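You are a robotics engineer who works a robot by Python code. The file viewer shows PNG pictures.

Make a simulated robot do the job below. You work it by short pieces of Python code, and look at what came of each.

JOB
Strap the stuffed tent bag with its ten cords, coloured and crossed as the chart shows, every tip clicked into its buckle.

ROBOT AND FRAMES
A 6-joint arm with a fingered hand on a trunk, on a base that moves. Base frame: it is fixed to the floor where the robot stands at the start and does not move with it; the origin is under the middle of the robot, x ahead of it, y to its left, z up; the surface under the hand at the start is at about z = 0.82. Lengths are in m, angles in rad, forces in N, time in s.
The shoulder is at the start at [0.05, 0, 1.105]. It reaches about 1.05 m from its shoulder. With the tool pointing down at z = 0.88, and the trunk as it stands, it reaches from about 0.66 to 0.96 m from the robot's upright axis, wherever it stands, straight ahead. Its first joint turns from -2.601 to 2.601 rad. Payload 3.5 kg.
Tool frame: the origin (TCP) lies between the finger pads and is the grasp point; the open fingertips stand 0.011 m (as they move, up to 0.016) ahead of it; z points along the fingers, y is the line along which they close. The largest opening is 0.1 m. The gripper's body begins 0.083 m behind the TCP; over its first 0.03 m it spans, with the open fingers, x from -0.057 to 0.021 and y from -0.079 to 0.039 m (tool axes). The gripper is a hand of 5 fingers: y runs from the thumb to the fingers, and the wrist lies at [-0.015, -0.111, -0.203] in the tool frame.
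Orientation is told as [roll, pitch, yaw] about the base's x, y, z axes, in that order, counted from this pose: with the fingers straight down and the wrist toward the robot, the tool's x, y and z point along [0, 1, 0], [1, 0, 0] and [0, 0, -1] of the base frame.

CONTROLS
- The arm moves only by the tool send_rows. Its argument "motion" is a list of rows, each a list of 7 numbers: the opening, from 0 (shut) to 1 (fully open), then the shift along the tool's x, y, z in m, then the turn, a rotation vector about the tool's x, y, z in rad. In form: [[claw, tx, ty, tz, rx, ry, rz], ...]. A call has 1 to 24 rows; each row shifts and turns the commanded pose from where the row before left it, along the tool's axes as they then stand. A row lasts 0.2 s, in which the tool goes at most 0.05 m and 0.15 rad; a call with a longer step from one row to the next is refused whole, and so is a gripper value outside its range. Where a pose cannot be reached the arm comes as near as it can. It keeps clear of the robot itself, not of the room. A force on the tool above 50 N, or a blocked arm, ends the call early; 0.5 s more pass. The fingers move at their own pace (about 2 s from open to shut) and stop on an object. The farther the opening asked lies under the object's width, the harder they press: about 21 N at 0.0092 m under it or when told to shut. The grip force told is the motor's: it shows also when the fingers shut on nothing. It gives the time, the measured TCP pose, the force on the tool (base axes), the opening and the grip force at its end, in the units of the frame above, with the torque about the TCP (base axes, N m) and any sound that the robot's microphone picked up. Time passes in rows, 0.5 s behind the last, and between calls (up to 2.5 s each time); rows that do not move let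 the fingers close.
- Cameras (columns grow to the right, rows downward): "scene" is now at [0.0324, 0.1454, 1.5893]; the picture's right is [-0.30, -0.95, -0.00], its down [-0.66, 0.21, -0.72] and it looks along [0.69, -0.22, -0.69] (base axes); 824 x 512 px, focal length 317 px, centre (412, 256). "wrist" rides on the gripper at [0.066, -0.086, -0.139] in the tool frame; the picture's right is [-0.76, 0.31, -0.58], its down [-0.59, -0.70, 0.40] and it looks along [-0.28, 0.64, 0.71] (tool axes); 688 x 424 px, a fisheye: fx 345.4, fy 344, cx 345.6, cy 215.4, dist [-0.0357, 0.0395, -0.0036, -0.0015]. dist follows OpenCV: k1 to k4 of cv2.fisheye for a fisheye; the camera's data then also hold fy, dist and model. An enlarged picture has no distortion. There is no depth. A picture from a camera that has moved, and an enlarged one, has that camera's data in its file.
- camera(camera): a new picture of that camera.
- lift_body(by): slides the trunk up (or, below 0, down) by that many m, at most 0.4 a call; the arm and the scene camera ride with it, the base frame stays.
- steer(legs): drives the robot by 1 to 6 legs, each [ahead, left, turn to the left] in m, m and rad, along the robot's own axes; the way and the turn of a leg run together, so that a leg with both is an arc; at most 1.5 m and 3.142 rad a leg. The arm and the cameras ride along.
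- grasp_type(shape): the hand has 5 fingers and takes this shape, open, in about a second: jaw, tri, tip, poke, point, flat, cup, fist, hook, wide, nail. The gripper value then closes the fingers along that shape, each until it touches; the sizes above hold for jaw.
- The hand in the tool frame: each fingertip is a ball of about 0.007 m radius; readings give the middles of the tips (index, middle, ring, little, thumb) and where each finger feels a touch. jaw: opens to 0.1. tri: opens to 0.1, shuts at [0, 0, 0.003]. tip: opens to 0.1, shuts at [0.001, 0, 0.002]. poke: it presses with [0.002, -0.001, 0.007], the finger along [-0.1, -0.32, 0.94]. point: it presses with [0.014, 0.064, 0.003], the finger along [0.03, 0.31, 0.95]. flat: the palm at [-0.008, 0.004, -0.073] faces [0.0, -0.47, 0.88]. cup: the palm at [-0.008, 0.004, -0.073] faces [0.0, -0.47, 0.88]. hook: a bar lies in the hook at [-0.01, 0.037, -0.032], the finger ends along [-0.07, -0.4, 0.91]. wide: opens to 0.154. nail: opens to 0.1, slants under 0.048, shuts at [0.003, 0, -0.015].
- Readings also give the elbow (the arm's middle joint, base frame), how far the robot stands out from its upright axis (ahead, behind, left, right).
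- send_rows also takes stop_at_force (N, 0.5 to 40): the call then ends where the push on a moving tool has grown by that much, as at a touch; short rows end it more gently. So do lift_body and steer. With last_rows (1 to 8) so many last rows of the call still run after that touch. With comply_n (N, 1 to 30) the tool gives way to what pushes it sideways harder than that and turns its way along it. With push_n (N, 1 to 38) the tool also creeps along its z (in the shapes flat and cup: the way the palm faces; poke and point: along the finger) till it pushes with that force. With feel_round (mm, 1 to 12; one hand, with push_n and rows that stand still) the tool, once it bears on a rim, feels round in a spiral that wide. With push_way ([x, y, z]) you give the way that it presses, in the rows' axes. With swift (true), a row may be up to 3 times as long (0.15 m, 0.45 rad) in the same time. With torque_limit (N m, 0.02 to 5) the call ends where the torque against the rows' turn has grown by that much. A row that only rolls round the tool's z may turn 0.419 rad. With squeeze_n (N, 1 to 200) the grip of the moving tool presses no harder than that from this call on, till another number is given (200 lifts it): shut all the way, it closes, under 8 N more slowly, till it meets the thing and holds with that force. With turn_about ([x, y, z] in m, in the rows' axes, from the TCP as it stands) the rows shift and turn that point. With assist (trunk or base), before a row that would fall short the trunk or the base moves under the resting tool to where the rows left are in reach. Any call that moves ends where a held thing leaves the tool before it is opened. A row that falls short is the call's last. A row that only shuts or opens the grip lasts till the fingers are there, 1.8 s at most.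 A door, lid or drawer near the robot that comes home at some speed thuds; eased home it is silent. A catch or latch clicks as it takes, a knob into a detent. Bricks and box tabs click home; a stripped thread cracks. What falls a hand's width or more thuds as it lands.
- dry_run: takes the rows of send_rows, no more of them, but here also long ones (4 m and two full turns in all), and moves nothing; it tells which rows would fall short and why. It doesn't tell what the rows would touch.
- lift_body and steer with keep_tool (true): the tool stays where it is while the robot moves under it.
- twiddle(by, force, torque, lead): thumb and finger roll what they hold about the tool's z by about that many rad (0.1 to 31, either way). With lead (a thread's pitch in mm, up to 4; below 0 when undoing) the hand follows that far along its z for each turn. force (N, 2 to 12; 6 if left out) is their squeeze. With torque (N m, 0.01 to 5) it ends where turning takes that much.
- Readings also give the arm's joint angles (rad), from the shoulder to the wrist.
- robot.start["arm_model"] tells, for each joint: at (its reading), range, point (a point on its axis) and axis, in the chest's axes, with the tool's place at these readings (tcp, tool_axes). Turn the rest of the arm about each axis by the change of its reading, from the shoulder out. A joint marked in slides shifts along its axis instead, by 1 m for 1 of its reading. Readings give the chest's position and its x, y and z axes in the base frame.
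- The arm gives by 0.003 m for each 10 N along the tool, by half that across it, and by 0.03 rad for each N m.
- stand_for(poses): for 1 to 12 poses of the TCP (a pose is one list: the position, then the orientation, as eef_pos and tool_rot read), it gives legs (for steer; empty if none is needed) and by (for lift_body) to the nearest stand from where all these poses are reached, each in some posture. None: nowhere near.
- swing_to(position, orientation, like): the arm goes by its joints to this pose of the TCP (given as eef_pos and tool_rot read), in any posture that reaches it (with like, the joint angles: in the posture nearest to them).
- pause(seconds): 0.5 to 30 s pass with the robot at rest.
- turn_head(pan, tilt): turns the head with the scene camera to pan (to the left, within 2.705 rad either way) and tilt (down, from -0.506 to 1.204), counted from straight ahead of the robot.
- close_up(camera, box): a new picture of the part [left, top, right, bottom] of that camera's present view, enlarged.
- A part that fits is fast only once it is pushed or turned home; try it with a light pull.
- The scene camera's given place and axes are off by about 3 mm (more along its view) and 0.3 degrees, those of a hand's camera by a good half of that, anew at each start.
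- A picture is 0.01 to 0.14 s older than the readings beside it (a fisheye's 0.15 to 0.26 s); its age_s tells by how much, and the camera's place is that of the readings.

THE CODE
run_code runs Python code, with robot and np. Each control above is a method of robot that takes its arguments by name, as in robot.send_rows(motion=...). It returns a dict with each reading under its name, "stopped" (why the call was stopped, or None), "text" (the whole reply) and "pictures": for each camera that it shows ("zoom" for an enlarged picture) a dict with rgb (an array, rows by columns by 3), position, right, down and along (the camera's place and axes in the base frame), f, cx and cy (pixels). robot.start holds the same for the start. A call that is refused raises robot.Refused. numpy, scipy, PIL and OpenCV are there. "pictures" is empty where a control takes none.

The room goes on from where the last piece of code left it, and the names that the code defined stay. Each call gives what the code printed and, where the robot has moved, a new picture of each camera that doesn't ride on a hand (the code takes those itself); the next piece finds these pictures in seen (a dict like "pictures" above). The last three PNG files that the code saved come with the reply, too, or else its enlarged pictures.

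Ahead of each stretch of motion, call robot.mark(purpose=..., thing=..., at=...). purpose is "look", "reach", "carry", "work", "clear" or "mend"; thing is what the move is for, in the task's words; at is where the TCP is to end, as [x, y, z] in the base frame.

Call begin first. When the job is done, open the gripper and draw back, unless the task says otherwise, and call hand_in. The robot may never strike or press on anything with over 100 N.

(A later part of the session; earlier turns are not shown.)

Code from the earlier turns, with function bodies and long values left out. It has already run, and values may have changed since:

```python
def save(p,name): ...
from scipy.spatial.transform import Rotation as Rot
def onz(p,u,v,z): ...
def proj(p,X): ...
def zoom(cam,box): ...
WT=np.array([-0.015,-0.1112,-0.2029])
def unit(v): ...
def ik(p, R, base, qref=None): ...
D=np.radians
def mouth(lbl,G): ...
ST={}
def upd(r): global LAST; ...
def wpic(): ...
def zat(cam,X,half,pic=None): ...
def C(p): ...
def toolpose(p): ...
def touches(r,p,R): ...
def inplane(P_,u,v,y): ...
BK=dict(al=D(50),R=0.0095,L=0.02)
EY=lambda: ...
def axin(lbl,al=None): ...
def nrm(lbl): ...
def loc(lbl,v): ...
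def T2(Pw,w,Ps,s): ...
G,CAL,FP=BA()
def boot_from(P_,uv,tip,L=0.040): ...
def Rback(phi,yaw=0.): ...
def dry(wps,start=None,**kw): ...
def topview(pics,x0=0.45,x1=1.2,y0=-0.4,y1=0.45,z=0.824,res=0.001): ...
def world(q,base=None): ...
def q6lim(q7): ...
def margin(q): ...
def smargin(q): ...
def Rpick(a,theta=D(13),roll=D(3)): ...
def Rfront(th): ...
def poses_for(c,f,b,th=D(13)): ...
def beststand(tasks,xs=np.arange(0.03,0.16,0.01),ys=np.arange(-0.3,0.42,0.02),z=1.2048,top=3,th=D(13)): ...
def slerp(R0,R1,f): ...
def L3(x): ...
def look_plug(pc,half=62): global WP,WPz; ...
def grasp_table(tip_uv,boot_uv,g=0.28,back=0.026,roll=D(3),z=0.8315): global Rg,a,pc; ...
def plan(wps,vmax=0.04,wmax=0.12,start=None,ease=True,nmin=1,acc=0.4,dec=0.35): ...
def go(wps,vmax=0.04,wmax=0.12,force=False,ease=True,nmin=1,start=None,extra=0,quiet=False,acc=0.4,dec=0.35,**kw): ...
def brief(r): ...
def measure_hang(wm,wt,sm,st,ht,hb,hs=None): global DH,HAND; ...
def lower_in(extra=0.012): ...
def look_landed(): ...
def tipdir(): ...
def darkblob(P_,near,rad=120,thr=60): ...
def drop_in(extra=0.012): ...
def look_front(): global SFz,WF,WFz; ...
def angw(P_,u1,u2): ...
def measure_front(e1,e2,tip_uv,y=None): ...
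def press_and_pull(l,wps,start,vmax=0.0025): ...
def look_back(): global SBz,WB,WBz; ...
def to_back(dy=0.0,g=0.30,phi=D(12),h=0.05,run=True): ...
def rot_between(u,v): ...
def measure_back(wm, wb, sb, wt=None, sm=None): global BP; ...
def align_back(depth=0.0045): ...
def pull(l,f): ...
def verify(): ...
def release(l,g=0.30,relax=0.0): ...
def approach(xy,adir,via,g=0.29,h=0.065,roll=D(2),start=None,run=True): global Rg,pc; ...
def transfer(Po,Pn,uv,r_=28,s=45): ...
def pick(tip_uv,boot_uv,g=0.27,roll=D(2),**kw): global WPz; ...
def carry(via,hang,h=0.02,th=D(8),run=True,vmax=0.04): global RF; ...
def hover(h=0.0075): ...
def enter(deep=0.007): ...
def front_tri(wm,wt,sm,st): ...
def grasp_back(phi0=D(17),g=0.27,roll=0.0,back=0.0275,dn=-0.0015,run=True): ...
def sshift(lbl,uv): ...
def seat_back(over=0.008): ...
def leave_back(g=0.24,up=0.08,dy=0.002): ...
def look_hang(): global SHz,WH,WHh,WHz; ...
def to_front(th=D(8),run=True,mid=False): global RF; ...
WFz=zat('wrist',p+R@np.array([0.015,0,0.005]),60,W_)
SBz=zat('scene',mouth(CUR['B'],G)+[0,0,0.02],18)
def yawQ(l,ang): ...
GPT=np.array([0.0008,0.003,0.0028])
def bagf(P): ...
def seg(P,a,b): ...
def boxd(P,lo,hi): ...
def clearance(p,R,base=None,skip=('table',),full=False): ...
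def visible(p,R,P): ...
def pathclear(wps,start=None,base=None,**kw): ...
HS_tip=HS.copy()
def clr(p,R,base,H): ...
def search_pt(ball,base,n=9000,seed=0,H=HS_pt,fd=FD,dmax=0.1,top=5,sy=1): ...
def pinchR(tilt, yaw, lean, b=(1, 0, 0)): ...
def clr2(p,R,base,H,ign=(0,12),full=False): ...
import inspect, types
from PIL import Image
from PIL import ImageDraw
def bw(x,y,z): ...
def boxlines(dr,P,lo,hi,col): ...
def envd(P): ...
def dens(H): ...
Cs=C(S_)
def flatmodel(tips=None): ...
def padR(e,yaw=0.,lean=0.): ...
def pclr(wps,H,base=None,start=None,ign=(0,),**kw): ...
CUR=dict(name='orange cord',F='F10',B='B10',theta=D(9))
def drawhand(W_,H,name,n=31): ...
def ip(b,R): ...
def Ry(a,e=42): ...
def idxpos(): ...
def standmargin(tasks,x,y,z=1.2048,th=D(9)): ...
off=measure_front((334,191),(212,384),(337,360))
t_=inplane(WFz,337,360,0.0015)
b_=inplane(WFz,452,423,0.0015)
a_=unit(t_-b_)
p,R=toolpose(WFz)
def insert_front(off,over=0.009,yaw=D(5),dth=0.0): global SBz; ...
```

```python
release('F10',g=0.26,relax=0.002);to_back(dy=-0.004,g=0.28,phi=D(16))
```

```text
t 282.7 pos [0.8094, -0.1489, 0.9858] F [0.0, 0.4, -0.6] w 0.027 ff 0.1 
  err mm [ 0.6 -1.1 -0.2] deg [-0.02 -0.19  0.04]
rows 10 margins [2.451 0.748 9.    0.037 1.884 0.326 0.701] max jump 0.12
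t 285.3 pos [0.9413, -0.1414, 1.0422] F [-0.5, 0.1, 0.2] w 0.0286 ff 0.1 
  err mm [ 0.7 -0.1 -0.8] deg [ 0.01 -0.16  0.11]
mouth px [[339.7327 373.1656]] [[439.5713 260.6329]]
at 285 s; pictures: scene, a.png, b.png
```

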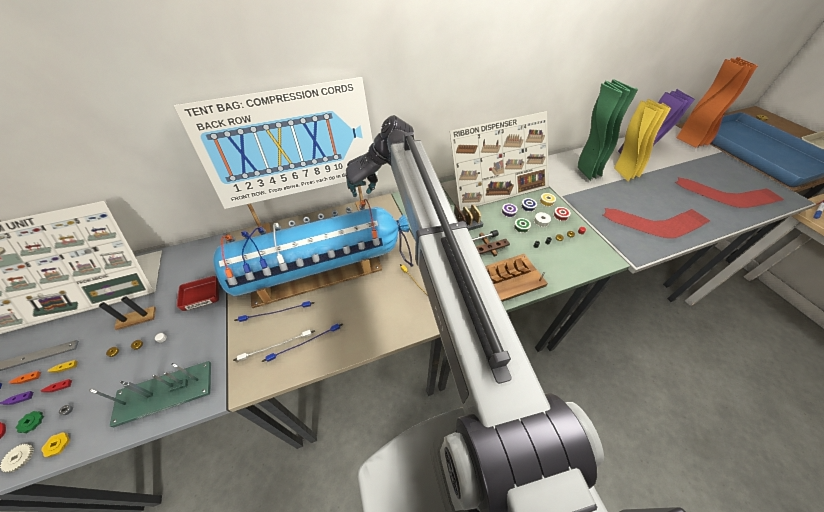

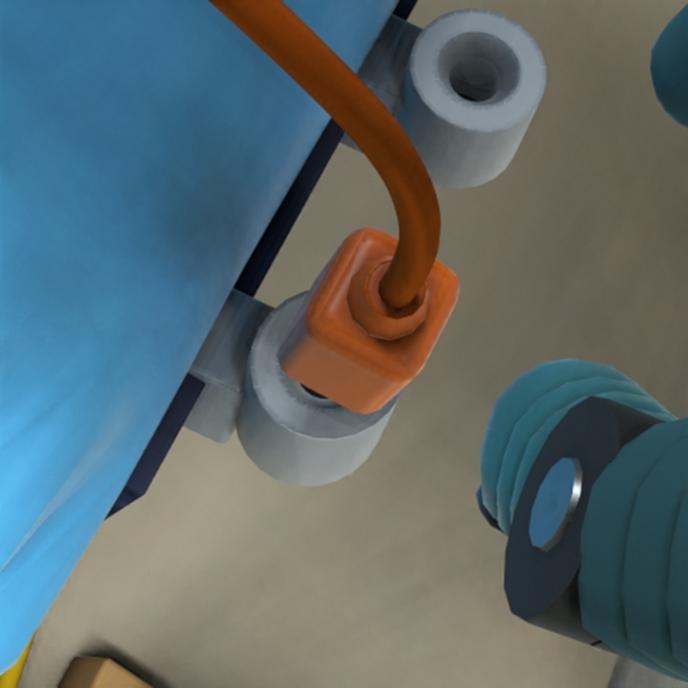

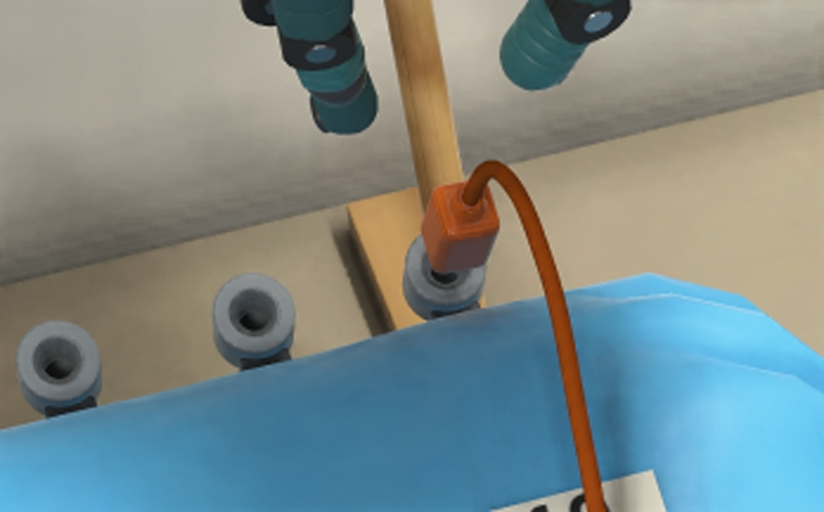

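```python
measure_back((323,365),(398,296),(469,201),sm=(445,267))
grasp_back(phi0=D(20),g=0.25,roll=D(2),dn=-0.0005)
```

```text
mouth-model [-0.0019 -0.0001 -0.0012] len 0.0409 err 0.0006 pitch 61.0 lat 6.6 tip [ 3.5  0.  -0. ] [ 2.5919 -0.1062  0.1071]
rows 5 margins [2.478 0.799 9.    0.045 2.071 0.326 1.136] max jump 0.05
t 287.0 pos [0.9496, -0.145, 0.9934] F [-0.1, -0.5, -0.4] w 0.0252 ff 0.1 
  err mm [ 1.  -1.2 -0.2] deg [-0.35 -0.05 -0.02]
t 288.5 pos [0.9496, -0.1451, 0.9934] F [-0.3, -0.6, -0.1] w 0.011 ff 0.0 mean force: [0.19, -0.05, -0.01]
mouth px [[296.6012 421.836 ]] [[440.1706 260.8626]]
at 288 s; pictures: scene, c.png, a.png, b.png
```

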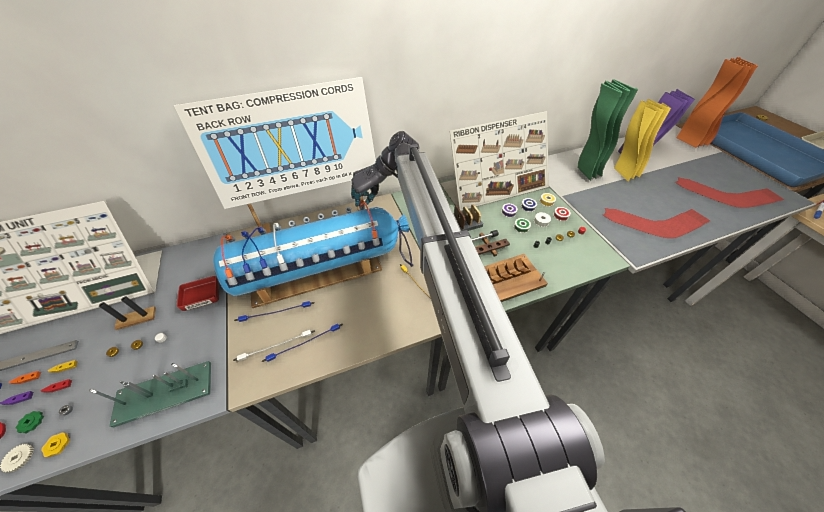

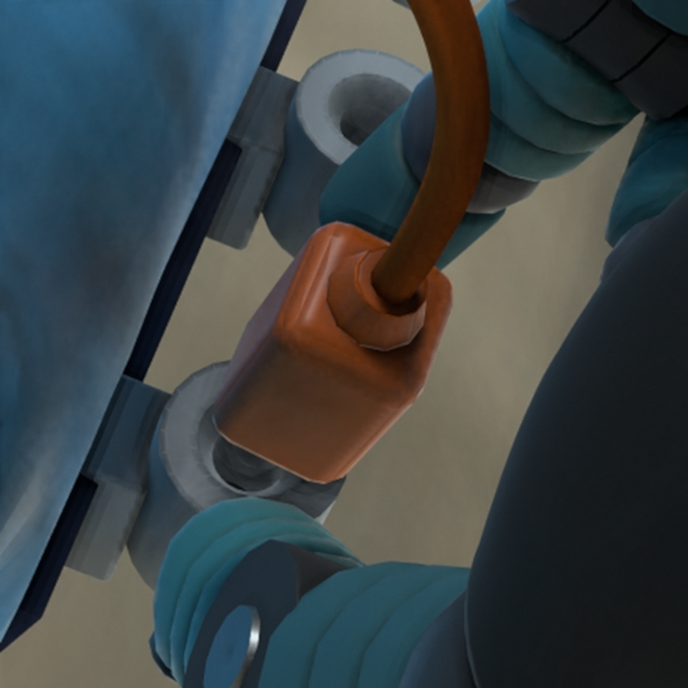

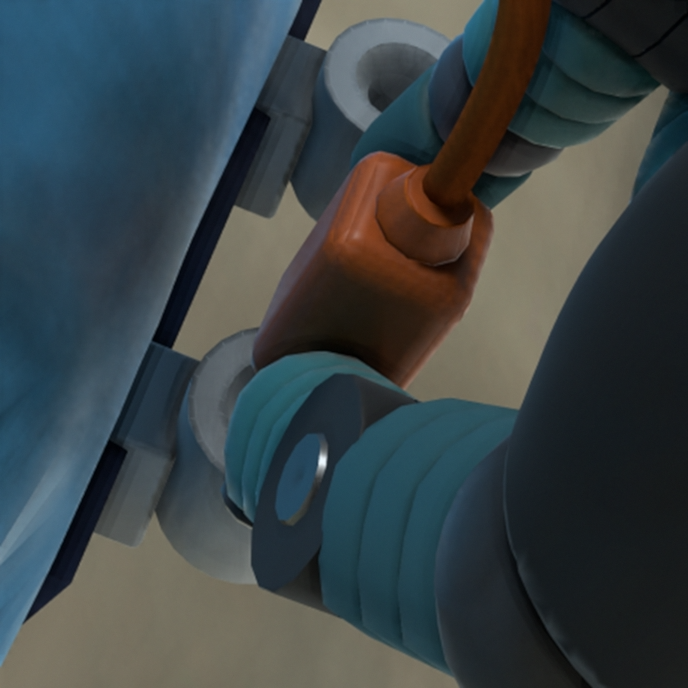

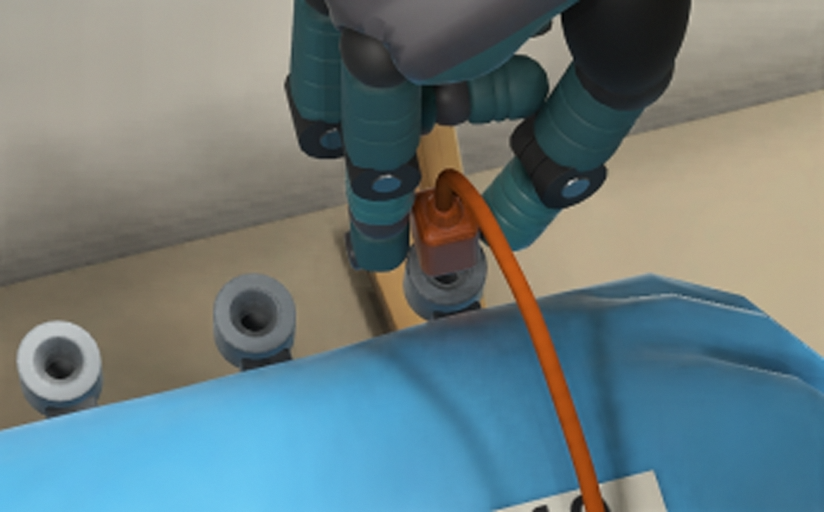

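```python
r=upd(robot.send_rows(motion=[[0.0]+[0]*6]*2));brief(r);look_back()
```

```text
t 289.4 pos [0.9496, -0.1451, 0.9933] F [-1.8, 0.4, 1.0] w 0.0137 ff 21.4 mean force: [0.3, -0.42, 0.25] | touch: [[0.0013, 0.0125, 0.0022], -, -, -, [0.0008, -0.0013, 0.0031]]
mouth px [[296.6303 421.6087]] [[440.0941 260.5136]]
at 289 s; pictures: scene, a.png, b.png
```

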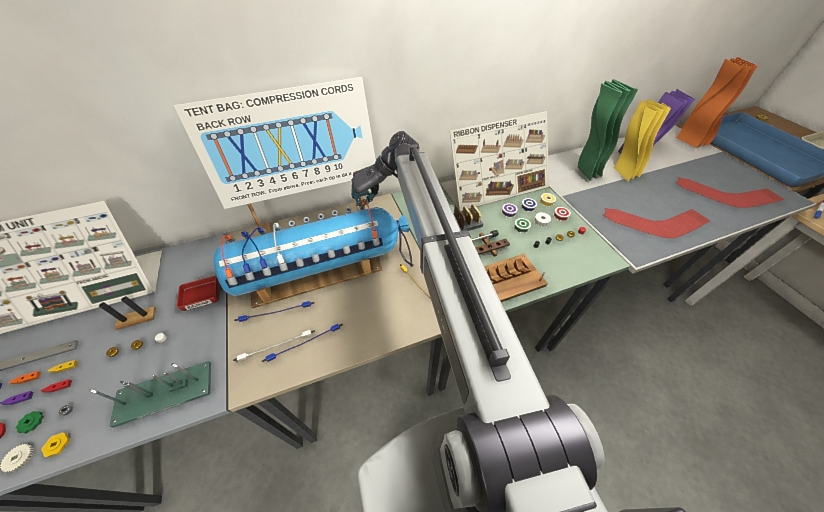

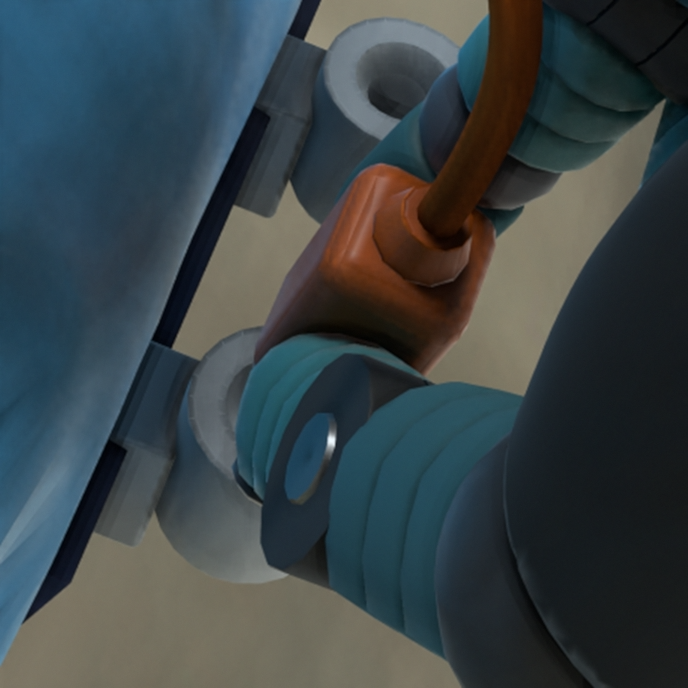

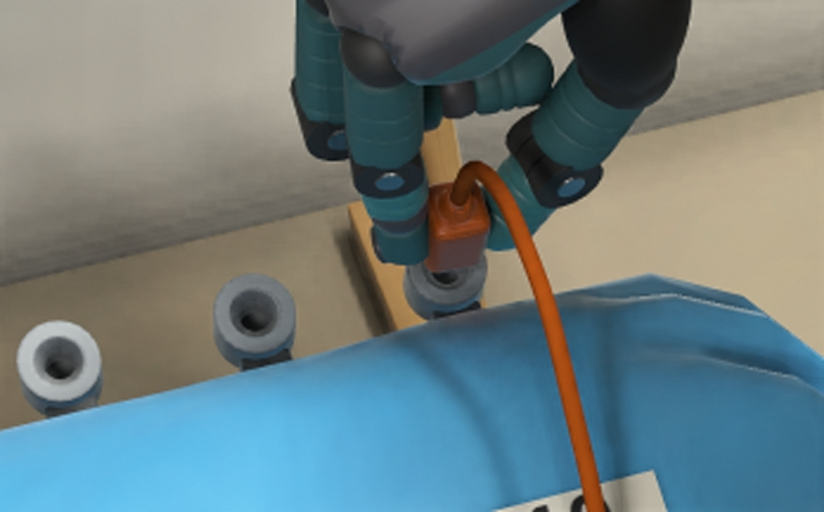

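```python
measure_back((283,412),(441,221),(459,198),sm=(446,267))
ok=seat_back(over=0.009)
```

```text
mouth-model [-0.0014  0.0003 -0.0008] len 0.043 err 0.0001 pitch 61.5 lat 3.3 tip [ 3.5  0.  -0. ] [ 0.5168 -0.1719  0.3485]
rows 4 margins [2.48  0.852 9.    0.051 2.076 0.401 1.064] max jump 0.06
t 291.7 pos [0.9528, -0.1444, 0.9818] F [-6.1, -1.1, 11.9] w 0.0087 ff 21.3 touch: [[0.0003, 0.0127, 0.0037], -, -, -, [0.0011, -0.0017, 0.0031]] | heard: snap
  err mm [-4.7 -2.5  6.3] deg [-0.06  0.02  0.01]
  force (axis,y,n) [-13.3  -0.7   1.8]
t 292.8 pos [0.9528, -0.1438, 0.9829] F [5.0, -0.9, 0.9] w 0.0085 ff 20.9 mean force: [4.67, 0.14, 0.34] | touch: [[0.0009, 0.0122, 0.0032], -, -, -, [0.0018, -0.0016, 0.0029]]
  err mm [ 2.1 -1.5 -2.4] deg [-0.36  0.17 -0.09]
  pull [ 2.4 -0.2  4. ]
mouth px [[270.9239 416.3992]] [[440.1915 260.5513]]
at 293 s; pictures: scene, a.png, b.png
```

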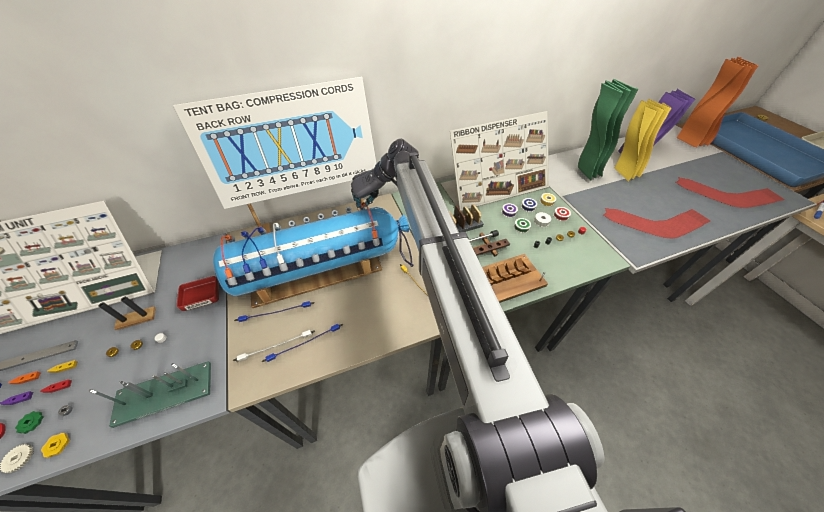

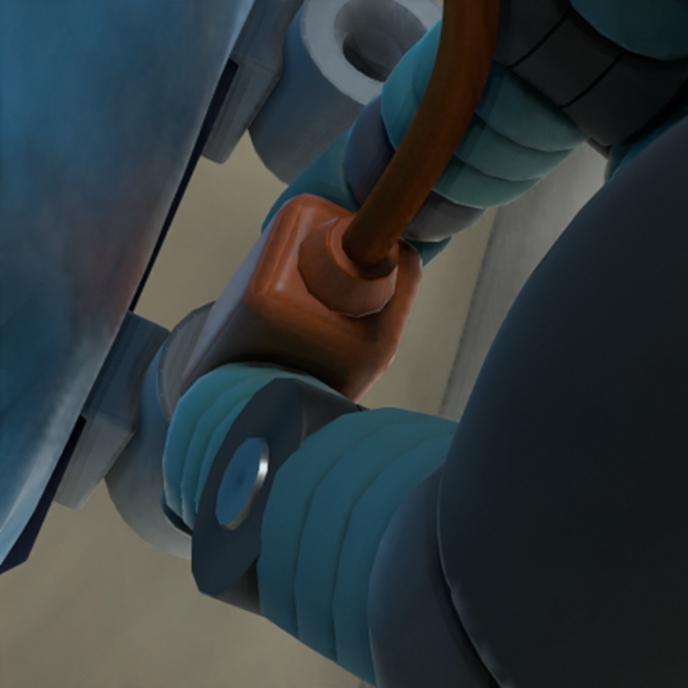

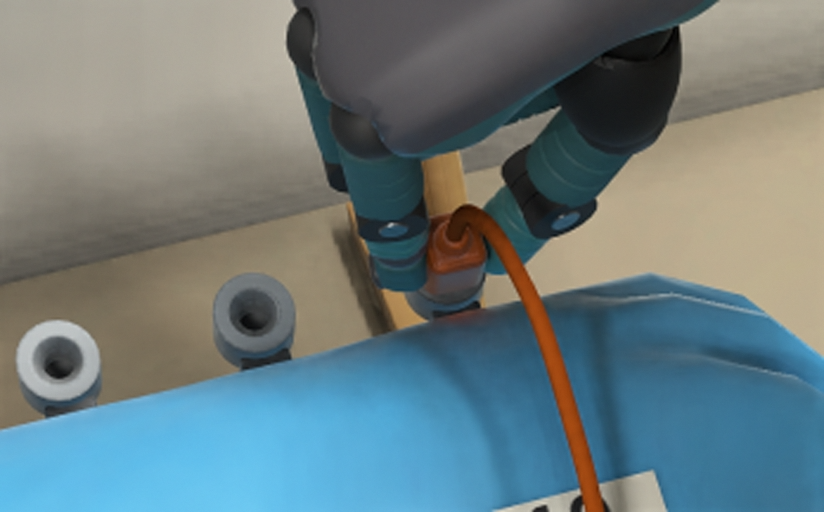

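```python
leave_back();verify()
W_=wpic();save(W_,'b.png');ZY=zat('wrist',np.array([1.035,-0.2,0.826]),70,W_);save(ZY,'a.png')
```

```text
t 293.7 pos [0.9517, -0.1426, 0.9846] F [0.1, 0.2, -0.2] w 0.0179 ff 0.1 touch: [-, -, -, -, [-0.0003, -0.0036, 0.0035]]
  err mm [-0.1 -0.3  1. ] deg [-0.18  0.07  0.07]
t 295.8 pos [0.9151, -0.1425, 1.067] F [-0.2, 0.3, -0.1] w 0.028 ff 0.1 
  err mm [-0.6 -0.2  1.7] deg [-0.18  0.05 -0.07]
at 296 s; pictures: scene, c.png, b.png, a.png
```

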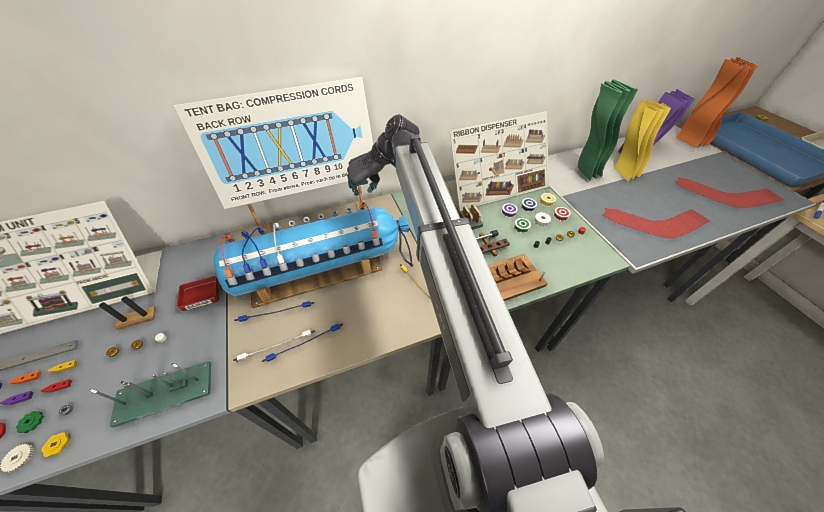

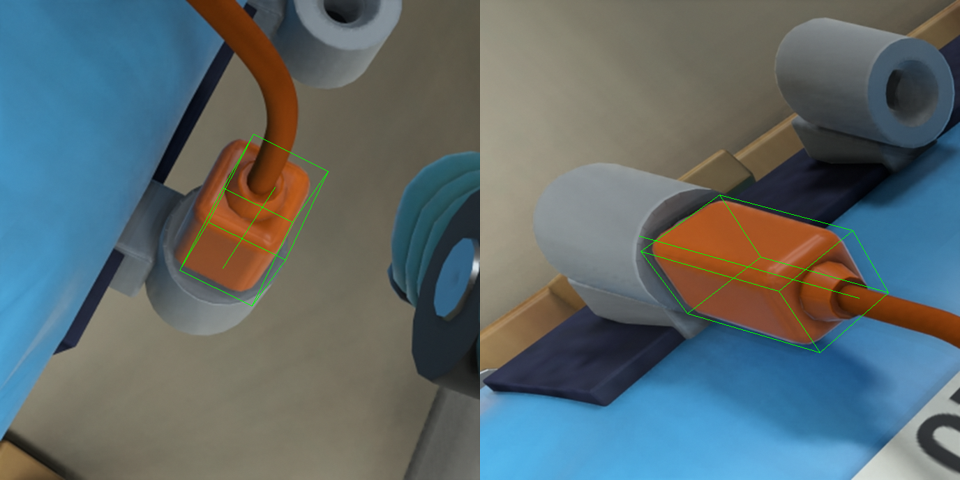

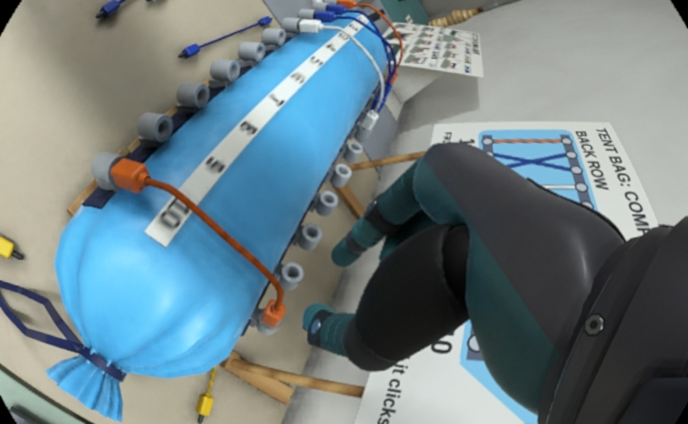

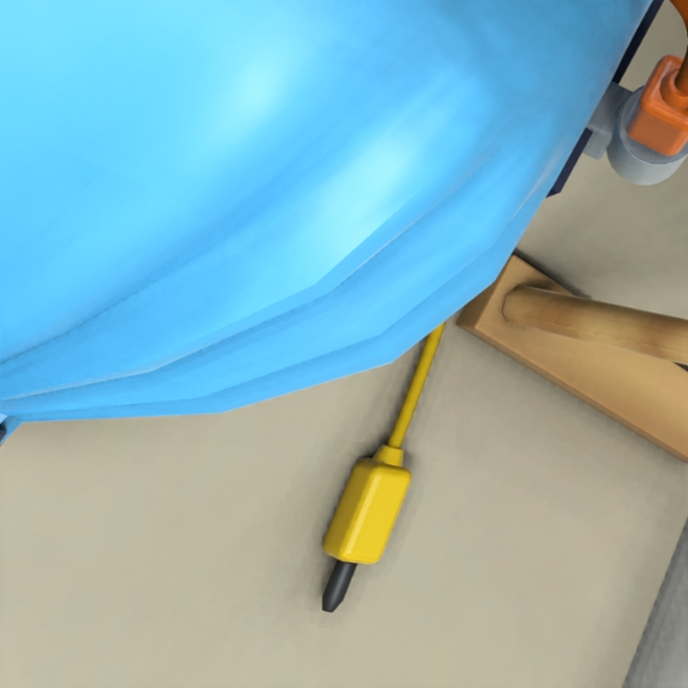

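```python
tY=onz(C(ZY),327,608,0.826);bY=onz(C(ZY),391,447,0.826);aY=unit(tY-bY);print(tY,bY,aY,np.linalg.norm(tY-bY))
print('foot corners',onz(C(ZY),458,321,0.832),onz(C(ZY),514,253,0.832),'pole',onz(C(ZY),518,305,0.832))
S_=robot.camera(camera='scene')['pictures']['scene']
for nm,uv in [('Bl1',((237,319),(313,304))),('W1',((234,360),(315,332))),('Bl3',((263,360),(341,326))),('Y1far',((402,265),))]:
    print(nm,[onz(C(S_),*u,0.826).round(3) for u in uv])
# draw the bag model's outline on the hand picture
im=Image.fromarray(W_['rgb']).resize((1376,848));dr=ImageDraw.Draw(im)
def ring(yl,r_,P,col,sc=2):
    pts=np.array([bw(r_*np.cos(t),yl,0.918+r_*np.sin(t)) for t in np.linspace(0,2*np.pi,60)]);dr.line([tuple(x) for x in proj(C(P),pts)*sc],fill=col)
for yl,r_,col in [(-0.225,0.08,'red'),(-0.25,0.074,'yellow'),(-0.275,0.056,'lime'),(-0.295,0.02,'white'),(-0.33,0.033,'magenta')]: ring(yl,r_,W_,col)
im.save('a.png')
Zs=zat('scene',np.array([0.88,-0.2,0.92]),35,S_);im=Image.fromarray(Zs['rgb']);dr=ImageDraw.Draw(im)
for yl,r_,col in [(-0.225,0.08,'red'),(-0.25,0.074,'yellow'),(-0.275,0.056,'lime'),(-0.295,0.02,'white'),(-0.33,0.033,'magenta')]: ring(yl,r_,Zs,col,1)
im.save('b.png')
```

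```text
[ 1.0467 -0.2363  0.826 ] [ 1.0366 -0.1983  0.826 ] [ 0.2563 -0.9666  0.    ] 0.039333089132724035
foot corners [ 1.0293 -0.1633  0.832 ] [ 1.0337 -0.1383  0.832 ] pole [ 1.0457 -0.1496  0.832 ]
Bl1 [array([0.739, 0.305, 0.826]), array([0.725, 0.082, 0.826])]
W1 [array([0.608, 0.308, 0.826]), array([0.627, 0.086, 0.826])]
Bl3 [array([0.585, 0.232, 0.826]), array([0.624, 0.011, 0.826])]
Y1far [array([ 0.791, -0.224,  0.826])]
at 296 s; pictures: a.png, b.png
```

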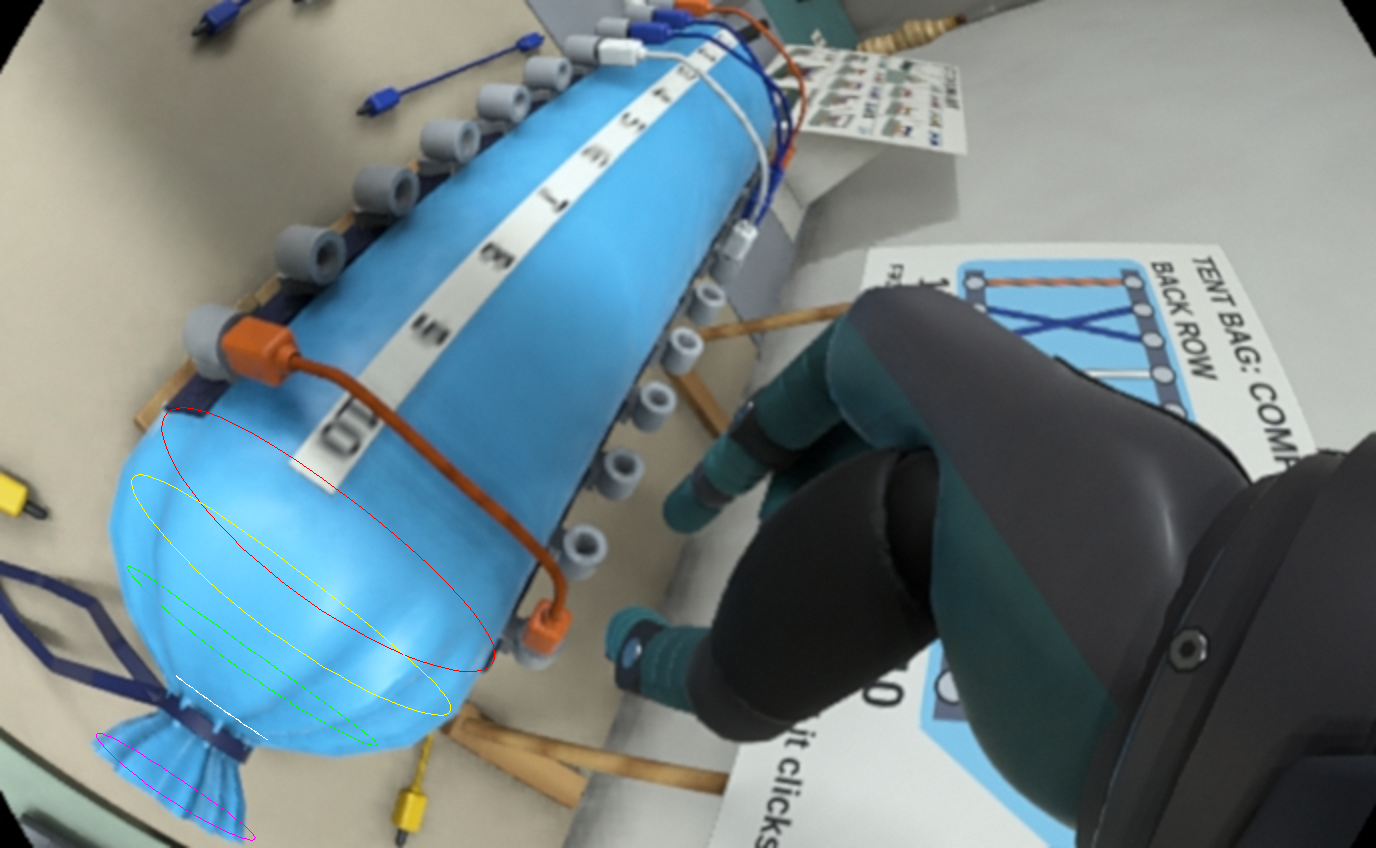

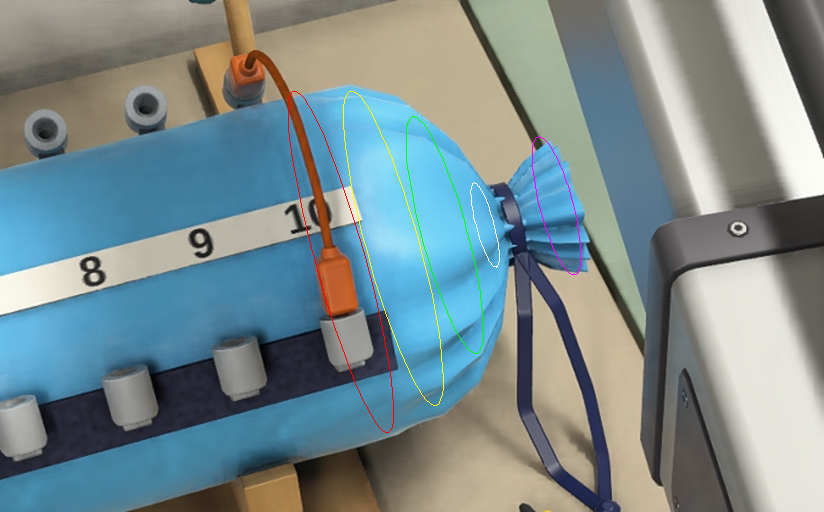

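```python
Zs=zoom('scene',[380,100,600,300]);save(Zs,'a.png')
_envd1=envd
def envd(P):
    o=_envd1(P);x,y,z=bagf(P);r=np.hypot(x,z)
    right=np.hypot(np.maximum(r-0.02,0),np.minimum(y+0.24,0))-0.06
    o['bag']=np.where(y>0,o['bag'],right)
    o['neck']=np.hypot(r,y-np.clip(y,-0.32,-0.3))-0.033
    o['arch10']=np.hypot(np.maximum(np.hypot(x,z-0.03)-0.09,0),y+0.2066)-0.008+np.where(z<0.04,1,0)
    o['rack']=boxd(P,(0.82,-0.55,0.8),(1.02,-0.33,0.90));o['ribbon']=boxd(P,(0.93,-0.8,0.8),(1.12,-0.44,1.08))
    return o
pY=tY-0.025*aY;res=[]
def Rrev(lean,roll,yaw):
    a=Rot.from_euler('z',yaw).apply(-aY);return Rpick(a,lean,roll)
for lean in range(10,50,5):
    for roll in (-15,-10,-5,0,5,10):
        for yaw in (-10,0,10):
            R=Rrev(D(lean),D(roll),D(yaw));p=pY+[0,0,0.002]-R@GPT;q=ik(p,R,ST['base'],[0,0,0,0,0.5,-1.3,-0.5]);c=clr2(p,R,ST['base'],HS_tip,ign=(0,1,12,13),full=True)
            res.append((round(float(min(c[0][0],smargin(q)+0.005)),4),lean,roll,yaw,c[:4],round(float(smargin(q)),3),(p+R@WT).round(3),q.round(2)))
for t_ in sorted(res,key=lambda t:-t[0])[:10]: print(t_)
```

```text
(0.008, 30, 0, -10, [(0.008, 'rack', 20), (0.0139, 'table', 6), (0.0155, 'bag', 23), (0.0334, 'neck', 21)], 0.004, array([ 0.936, -0.338,  0.998]), array([ 0.16,  1.31,  0.  ,  0.33,  0.78, -0.87, -0.45]))
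(0.0069, 25, 0, -10, [(0.0069, 'bag', 23), (0.0184, 'table', 6), (0.0197, 'rack', 20), (0.0302, 'neck', 21)], 0.01, array([ 0.935, -0.323,  1.008]), array([ 0.14,  1.32,  0.  ,  0.32,  0.68, -0.83, -0.42]))
(0.0068, 15, 5, -10, [(0.0068, 'bag', 23), (0.0244, 'table', 5), (0.0252, 'arch10', 23), (0.0284, 'buckles', 23)], 0.005, array([ 0.95 , -0.289,  1.032]), array([ 0.1 ,  1.35,  0.  ,  0.33,  0.41, -0.86, -0.27]))
(0.0065, 20, 5, -10, [(0.0128, 'bag', 23), (0.0207, 'table', 6), (0.0332, 'rack', 18), (0.0392, 'feet', 0)], 0.001, array([ 0.95 , -0.305,  1.025]), array([ 0.12,  1.35,  0.  ,  0.33,  0.51, -0.88, -0.3 ]))
(0.0039, 30, -5, -10, [(0.0039, 'rack', 20), (0.0049, 'bag', 23), (0.0159, 'table', 6), (0.0222, 'neck', 23)], 0.015, array([ 0.922, -0.339,  0.988]), array([ 0.16,  1.29,  0.  ,  0.32,  0.87, -0.8 , -0.56]))
(0.0035, 25, -5, 0, [(0.0095, 'bag', 23), (0.0113, 'rack', 20), (0.0203, 'table', 6), (0.024, 'neck', 23)], -0.002, array([ 0.941, -0.343,  0.997]), array([ 0.17,  1.31,  0.  ,  0.33,  0.83, -0.9 , -0.69]))
(0.0026, 25, -10, 0, [(0.0026, 'bag', 23), (0.0056, 'rack', 20), (0.0085, 'neck', 23), (0.0177, 'table', 14)], 0.008, array([ 0.927, -0.347,  0.985]), array([ 0.17,  1.29,  0.  ,  0.32,  0.94, -0.85, -0.81]))
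(0.002, 25, 5, -10, [(0.0163, 'table', 6), (0.0197, 'bag', 23), (0.0232, 'rack', 20), (0.0392, 'feet', 0)], -0.003, array([ 0.951, -0.321,  1.017]), array([ 0.14,  1.34,  0.  ,  0.33,  0.6 , -0.91, -0.33]))
(0.0019, 10, 5, -10, [(0.0019, 'bag', 23), (0.0112, 'arch10', 23), (0.0154, 'buckles', 23), (0.0267, 'table', 5)], 0.009, array([ 0.949, -0.271,  1.037]), array([ 0.07,  1.36,  0.  ,  0.32,  0.3 , -0.84, -0.24]))
(0.001, 10, 5, 0, [(0.001, 'bag', 23), (0.0261, 'arch10', 23), (0.0267, 'table', 5), (0.0291, 'buckles', 23)], -0.004, array([ 0.96 , -0.286,  1.037]), array([ 0.09,  1.36,  0.  ,  0.34,  0.41, -0.91, -0.47]))
at 296 s; pictures: a.png
```

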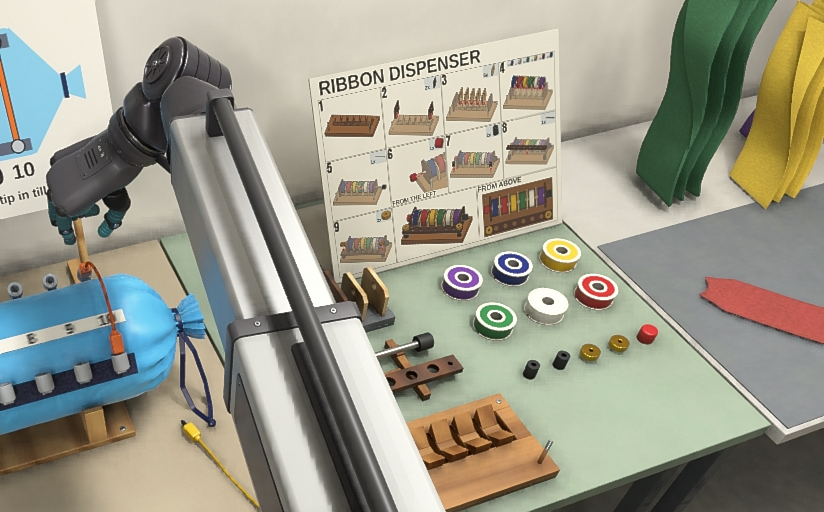

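```python
print('ribbon bottom right',onz(C(Zs),563,221,0.82),'left',onz(C(Zs),334,284,0.82),'rack right front',onz(C(Zs),396,326,0.82))
print('old view rack',onz(Cs,572,212,0.82),onz(Cs,622,196,0.82),'ribbon',onz(Cs,594,181,0.82))
Image.fromarray(Cs['rgb']).crop((540,130,700,240)).resize((960,660),Image.LANCZOS).save('a.png')
res=[]
for lean in range(14,30,3):
    for roll in (0,3,6,9,12):
        for yaw in (-20,-15,-10,-5):
            R=Rrev(D(lean),D(roll),D(yaw));p=pY+[0,0,0.002]-R@GPT;q=ik(p,R,ST['base'],[0,0,0,0,0.5,-1.3,-0.5]);c=clr2(p,R,ST['base'],HS_tip,ign=(0,1,12,13),full=True)
            res.append((round(float(min(c[0][0],smargin(q)+0.008)),4),lean,roll,yaw,c[:4],round(float(smargin(q)),3),(p+R@WT).round(3)))
for t_ in sorted(res,key=lambda t:-t[0])[:8]: print(t_)
```

```text
ribbon bottom right [ 1.0241 -0.9486  0.82  ] left [ 0.9924 -0.52    0.82  ] rack right front [ 0.8797 -0.5724  0.82  ]
old view rack [ 0.8737 -0.3378  0.82  ] [ 0.8973 -0.5967  0.82  ] ribbon [ 1.0179 -0.5505  0.82  ]
(0.0154, 23, 6, -20, [(0.0154, 'bag', 23), (0.0176, 'table', 6), (0.0245, 'rack', 18), (0.0301, 'neck', 21)], 0.014, array([ 0.938, -0.298,  1.022]))
(0.015, 26, 6, -20, [(0.015, 'table', 6), (0.0176, 'bag', 23), (0.0187, 'rack', 18), (0.0292, 'neck', 21)], 0.013, array([ 0.936, -0.308,  1.017]))
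(0.0141, 20, 6, -15, [(0.0141, 'bag', 23), (0.0202, 'table', 6), (0.0317, 'rack', 18), (0.0326, 'arch10', 23)], 0.007, array([ 0.946, -0.297,  1.027]))
(0.0136, 17, 9, -20, [(0.0206, 'arch10', 23), (0.0212, 'bag', 23), (0.0213, 'table', 6), (0.0259, 'buckles', 23)], 0.006, array([ 0.951, -0.28 ,  1.036]))
(0.0135, 20, 6, -20, [(0.0135, 'bag', 23), (0.0202, 'table', 6), (0.026, 'arch10', 23), (0.0298, 'buckles', 23)], 0.015, array([ 0.939, -0.289,  1.027]))
(0.0134, 20, 9, -20, [(0.0188, 'table', 6), (0.0226, 'bag', 23), (0.0287, 'arch10', 23), (0.0314, 'rack', 18)], 0.005, array([ 0.95 , -0.29 ,  1.031]))
(0.0133, 23, 6, -15, [(0.0171, 'bag', 23), (0.0176, 'table', 6), (0.0259, 'rack', 18), (0.0368, 'neck', 21)], 0.005, array([ 0.946, -0.307,  1.022]))
(0.0133, 29, 3, -15, [(0.0133, 'rack', 18), (0.0136, 'table', 6), (0.0158, 'bag', 23), (0.0302, 'neck', 21)], 0.009, array([ 0.935, -0.325,  1.006]))
at 296 s; pictures: a.png
```

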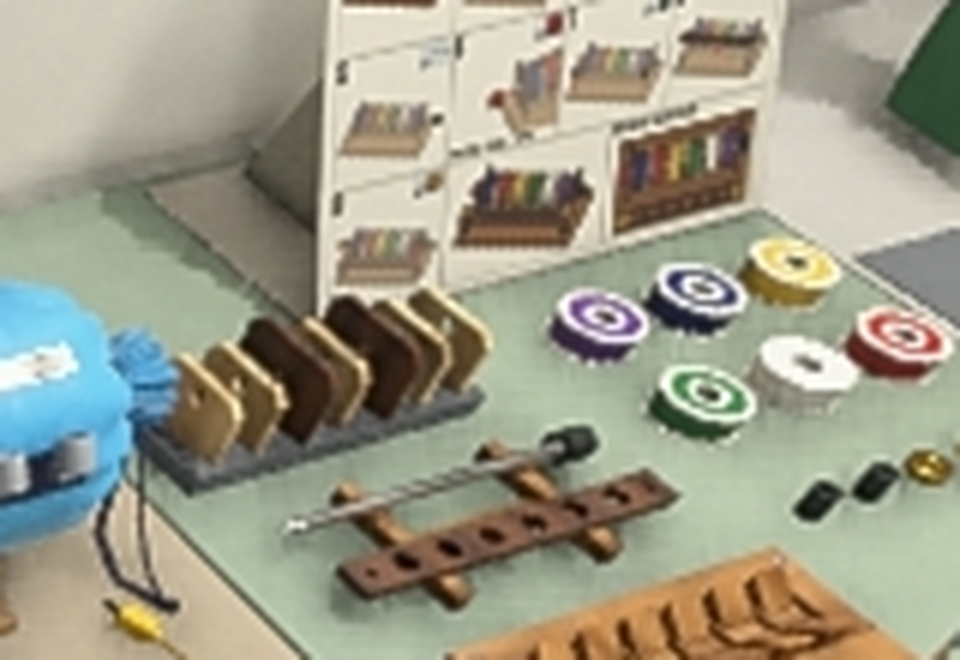

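```python
CUR=dict(name='yellow cord',F='F5',B='B6',theta=D(11))
RY=Rrev(D(21),D(6),D(-15));pre=pY-0.055*RY[:,2];R0=ST['cmd'][1]
wY=[(np.array([0.935,-0.215,1.075]),slerp(R0,RY,0.3),0.28),(np.array([0.995,-0.268,0.99]),slerp(R0,RY,0.85),0.3),(pre,RY,0.3)]
ps=pclr(wY,HS_tip,ign=(),vmax=0.035)
for p,R,g in ps[::2]: print(p.round(3),clr2(p,R,ST['base'],HS_tip,ign=(),full=True)[:2])
```

```text
clearance [((0.0189, 'arch10', 0), 0), ((0.0219, 'arch10', 0), 1), ((0.0314, 'arch10', 0), 2)]
rows 19 margins [2.36  0.741 9.    0.005 2.157 0.14  1.201] max jump 0.12
[ 0.917 -0.15   1.068] [(0.0189, 'arch10', 0), (0.0618, 'bag', 12)]
[ 0.924 -0.182  1.074] [(0.0314, 'arch10', 0), (0.0704, 'bag', 12)]
[ 0.932 -0.21   1.075] [(0.0549, 'arch10', 0), (0.0793, 'bag', 0)]
[ 0.943 -0.229  1.072] [(0.0737, 'arch10', 0), (0.0827, 'chart', 6)]
[ 0.955 -0.245  1.058] [(0.0758, 'chart', 6), (0.0835, 'bag', 12)]
[ 0.969 -0.259  1.036] [(0.062, 'chart', 2), (0.0775, 'bag', 12)]
[ 0.985 -0.267  1.008] [(0.0511, 'chart', 2), (0.0698, 'bag', 12)]
[ 1.008 -0.264  0.965] [(0.0461, 'chart', 2), (0.0595, 'bag', 12)]
[ 1.033 -0.244  0.907] [(0.0467, 'rack', 7), (0.0487, 'chart', 17)]
[ 1.046 -0.232  0.877] [(0.044, 'chart', 17), (0.045, 'table', 0)]
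at 296 s; pictures: none, as the robot has not moved
```

```python
robot.mark(purpose='reach',thing='yellow cord behind the bag',at=L3(pY+[0,0,0.005]))
r=go(wY,vmax=0.035,start=ST['cmd'],quiet=True,dec=0.25);pc=pY.copy();look_plug(pc)
```

```text
t 299.9 pos [1.0455, -0.2325, 0.8782] F [0.2, 0.0, -0.4] w 0.0316 ff 0.0 
  err mm [-0.1 -0.6  1.1] deg [0.08 0.13 0.03]
at 300 s; pictures: scene, a.png, b.png
```

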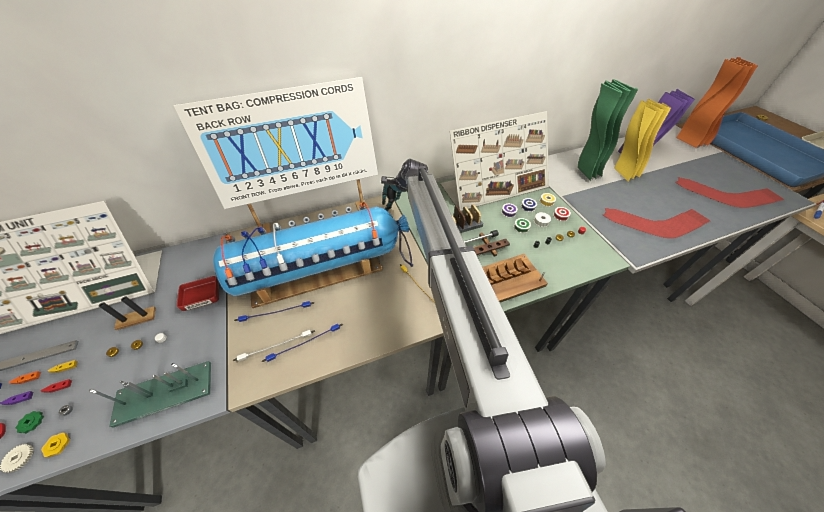

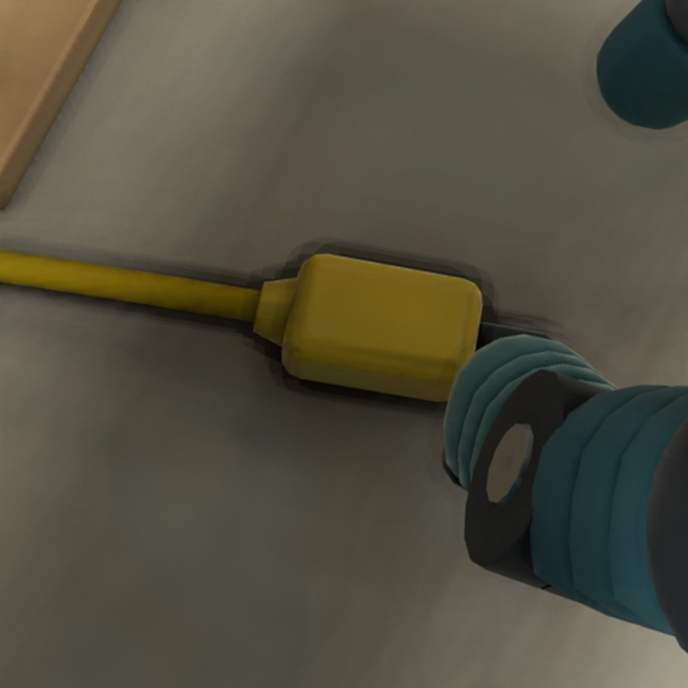

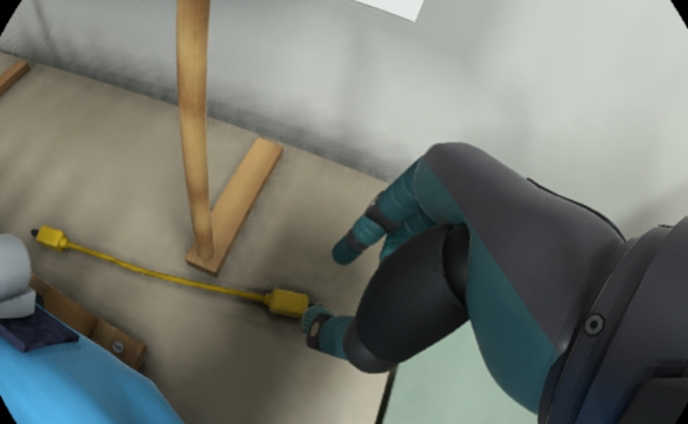

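```python
W_=wpic();old=WPz;WPz=zat('wrist',pc,62,W_);u1=transfer(old,WPz,(392,312));u2=transfer(old,WPz,(258,307))
c_=onz(C(WPz),*u1,0.832);b_=onz(C(WPz),*u2,0.826);print(u1,u2,c_,b_,pY)
RY2=Rrev(D(23),D(3.5),D(-13));tp=np.array([c_[0],c_[1],0.828])-RY2@GPT;tp[2]=0.8319
print(clr2(tp,RY2,ST['base'],HS_tip,ign=(0,1,12,13),full=True),smargin(ik(tp,RY2,ST['base'],ST['q'])))
assert smargin(ik(tp,RY2,ST['base'],ST['q']))>0.002
p=toolpose(WPz)[0]
robot.mark(purpose='reach',thing='yellow cord behind the bag',at=L3(tp))
r=go([(tp-0.02*RY2[:,2],RY2,0.3),(tp,RY2,0.26)],vmax=0.012,start=(p,ST['cmd'][1],0.3),quiet=True,dec=0.25)
touches(r,ST['p'],ST['R'])
W_=wpic();p_,R_=toolpose(W_);save(zat('wrist',p_+R_@np.array([0.0,0,0.005]),62,W_),'b.png')
r=upd(robot.send_rows(motion=[[0.0]+[0]*6]*3));ST['g']=0;ST['cmd']=(tp,RY2,0);brief(r);touches(r,ST['p'],ST['R'])
W_=wpic();p_,R_=toolpose(W_);save(zat('wrist',p_+R_@np.array([0.0,0,0.005]),62,W_),'a.png')
```

```text
(362, 307) (258, 307) [ 1.0403 -0.2117  0.832 ] [ 1.0368 -0.1995  0.826 ] [ 1.0403 -0.2121  0.826 ]
[(0.0118, 'bag', 23), (0.0202, 'table', 6), (0.0261, 'rack', 18), (0.0338, 'neck', 21), (0.0398, 'feet', 0)] 0.009411137538838876
t 301.8 pos [1.0367, -0.2133, 0.8329] F [0.0, -0.8, 0.0] w 0.0267 ff 0.0 
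  err mm [-0.8  0.4  1. ] deg [0.14 0.17 0.03]
t 303.5 pos [1.0367, -0.2134, 0.833] F [-0.7, -0.4, -0.3] w 0.009 ff 21.1 mean force: [0.04, -0.04, 0.0] | touch: [[0.0013, 0.01, 0.0035], -, -, -, [0.0008, -0.0044, 0.0017]]
touch at [ 1.0464 -0.2105  0.8297]
touch at [ 1.0322 -0.2121  0.832 ]
at 304 s; pictures: scene, b.png, a.png
```

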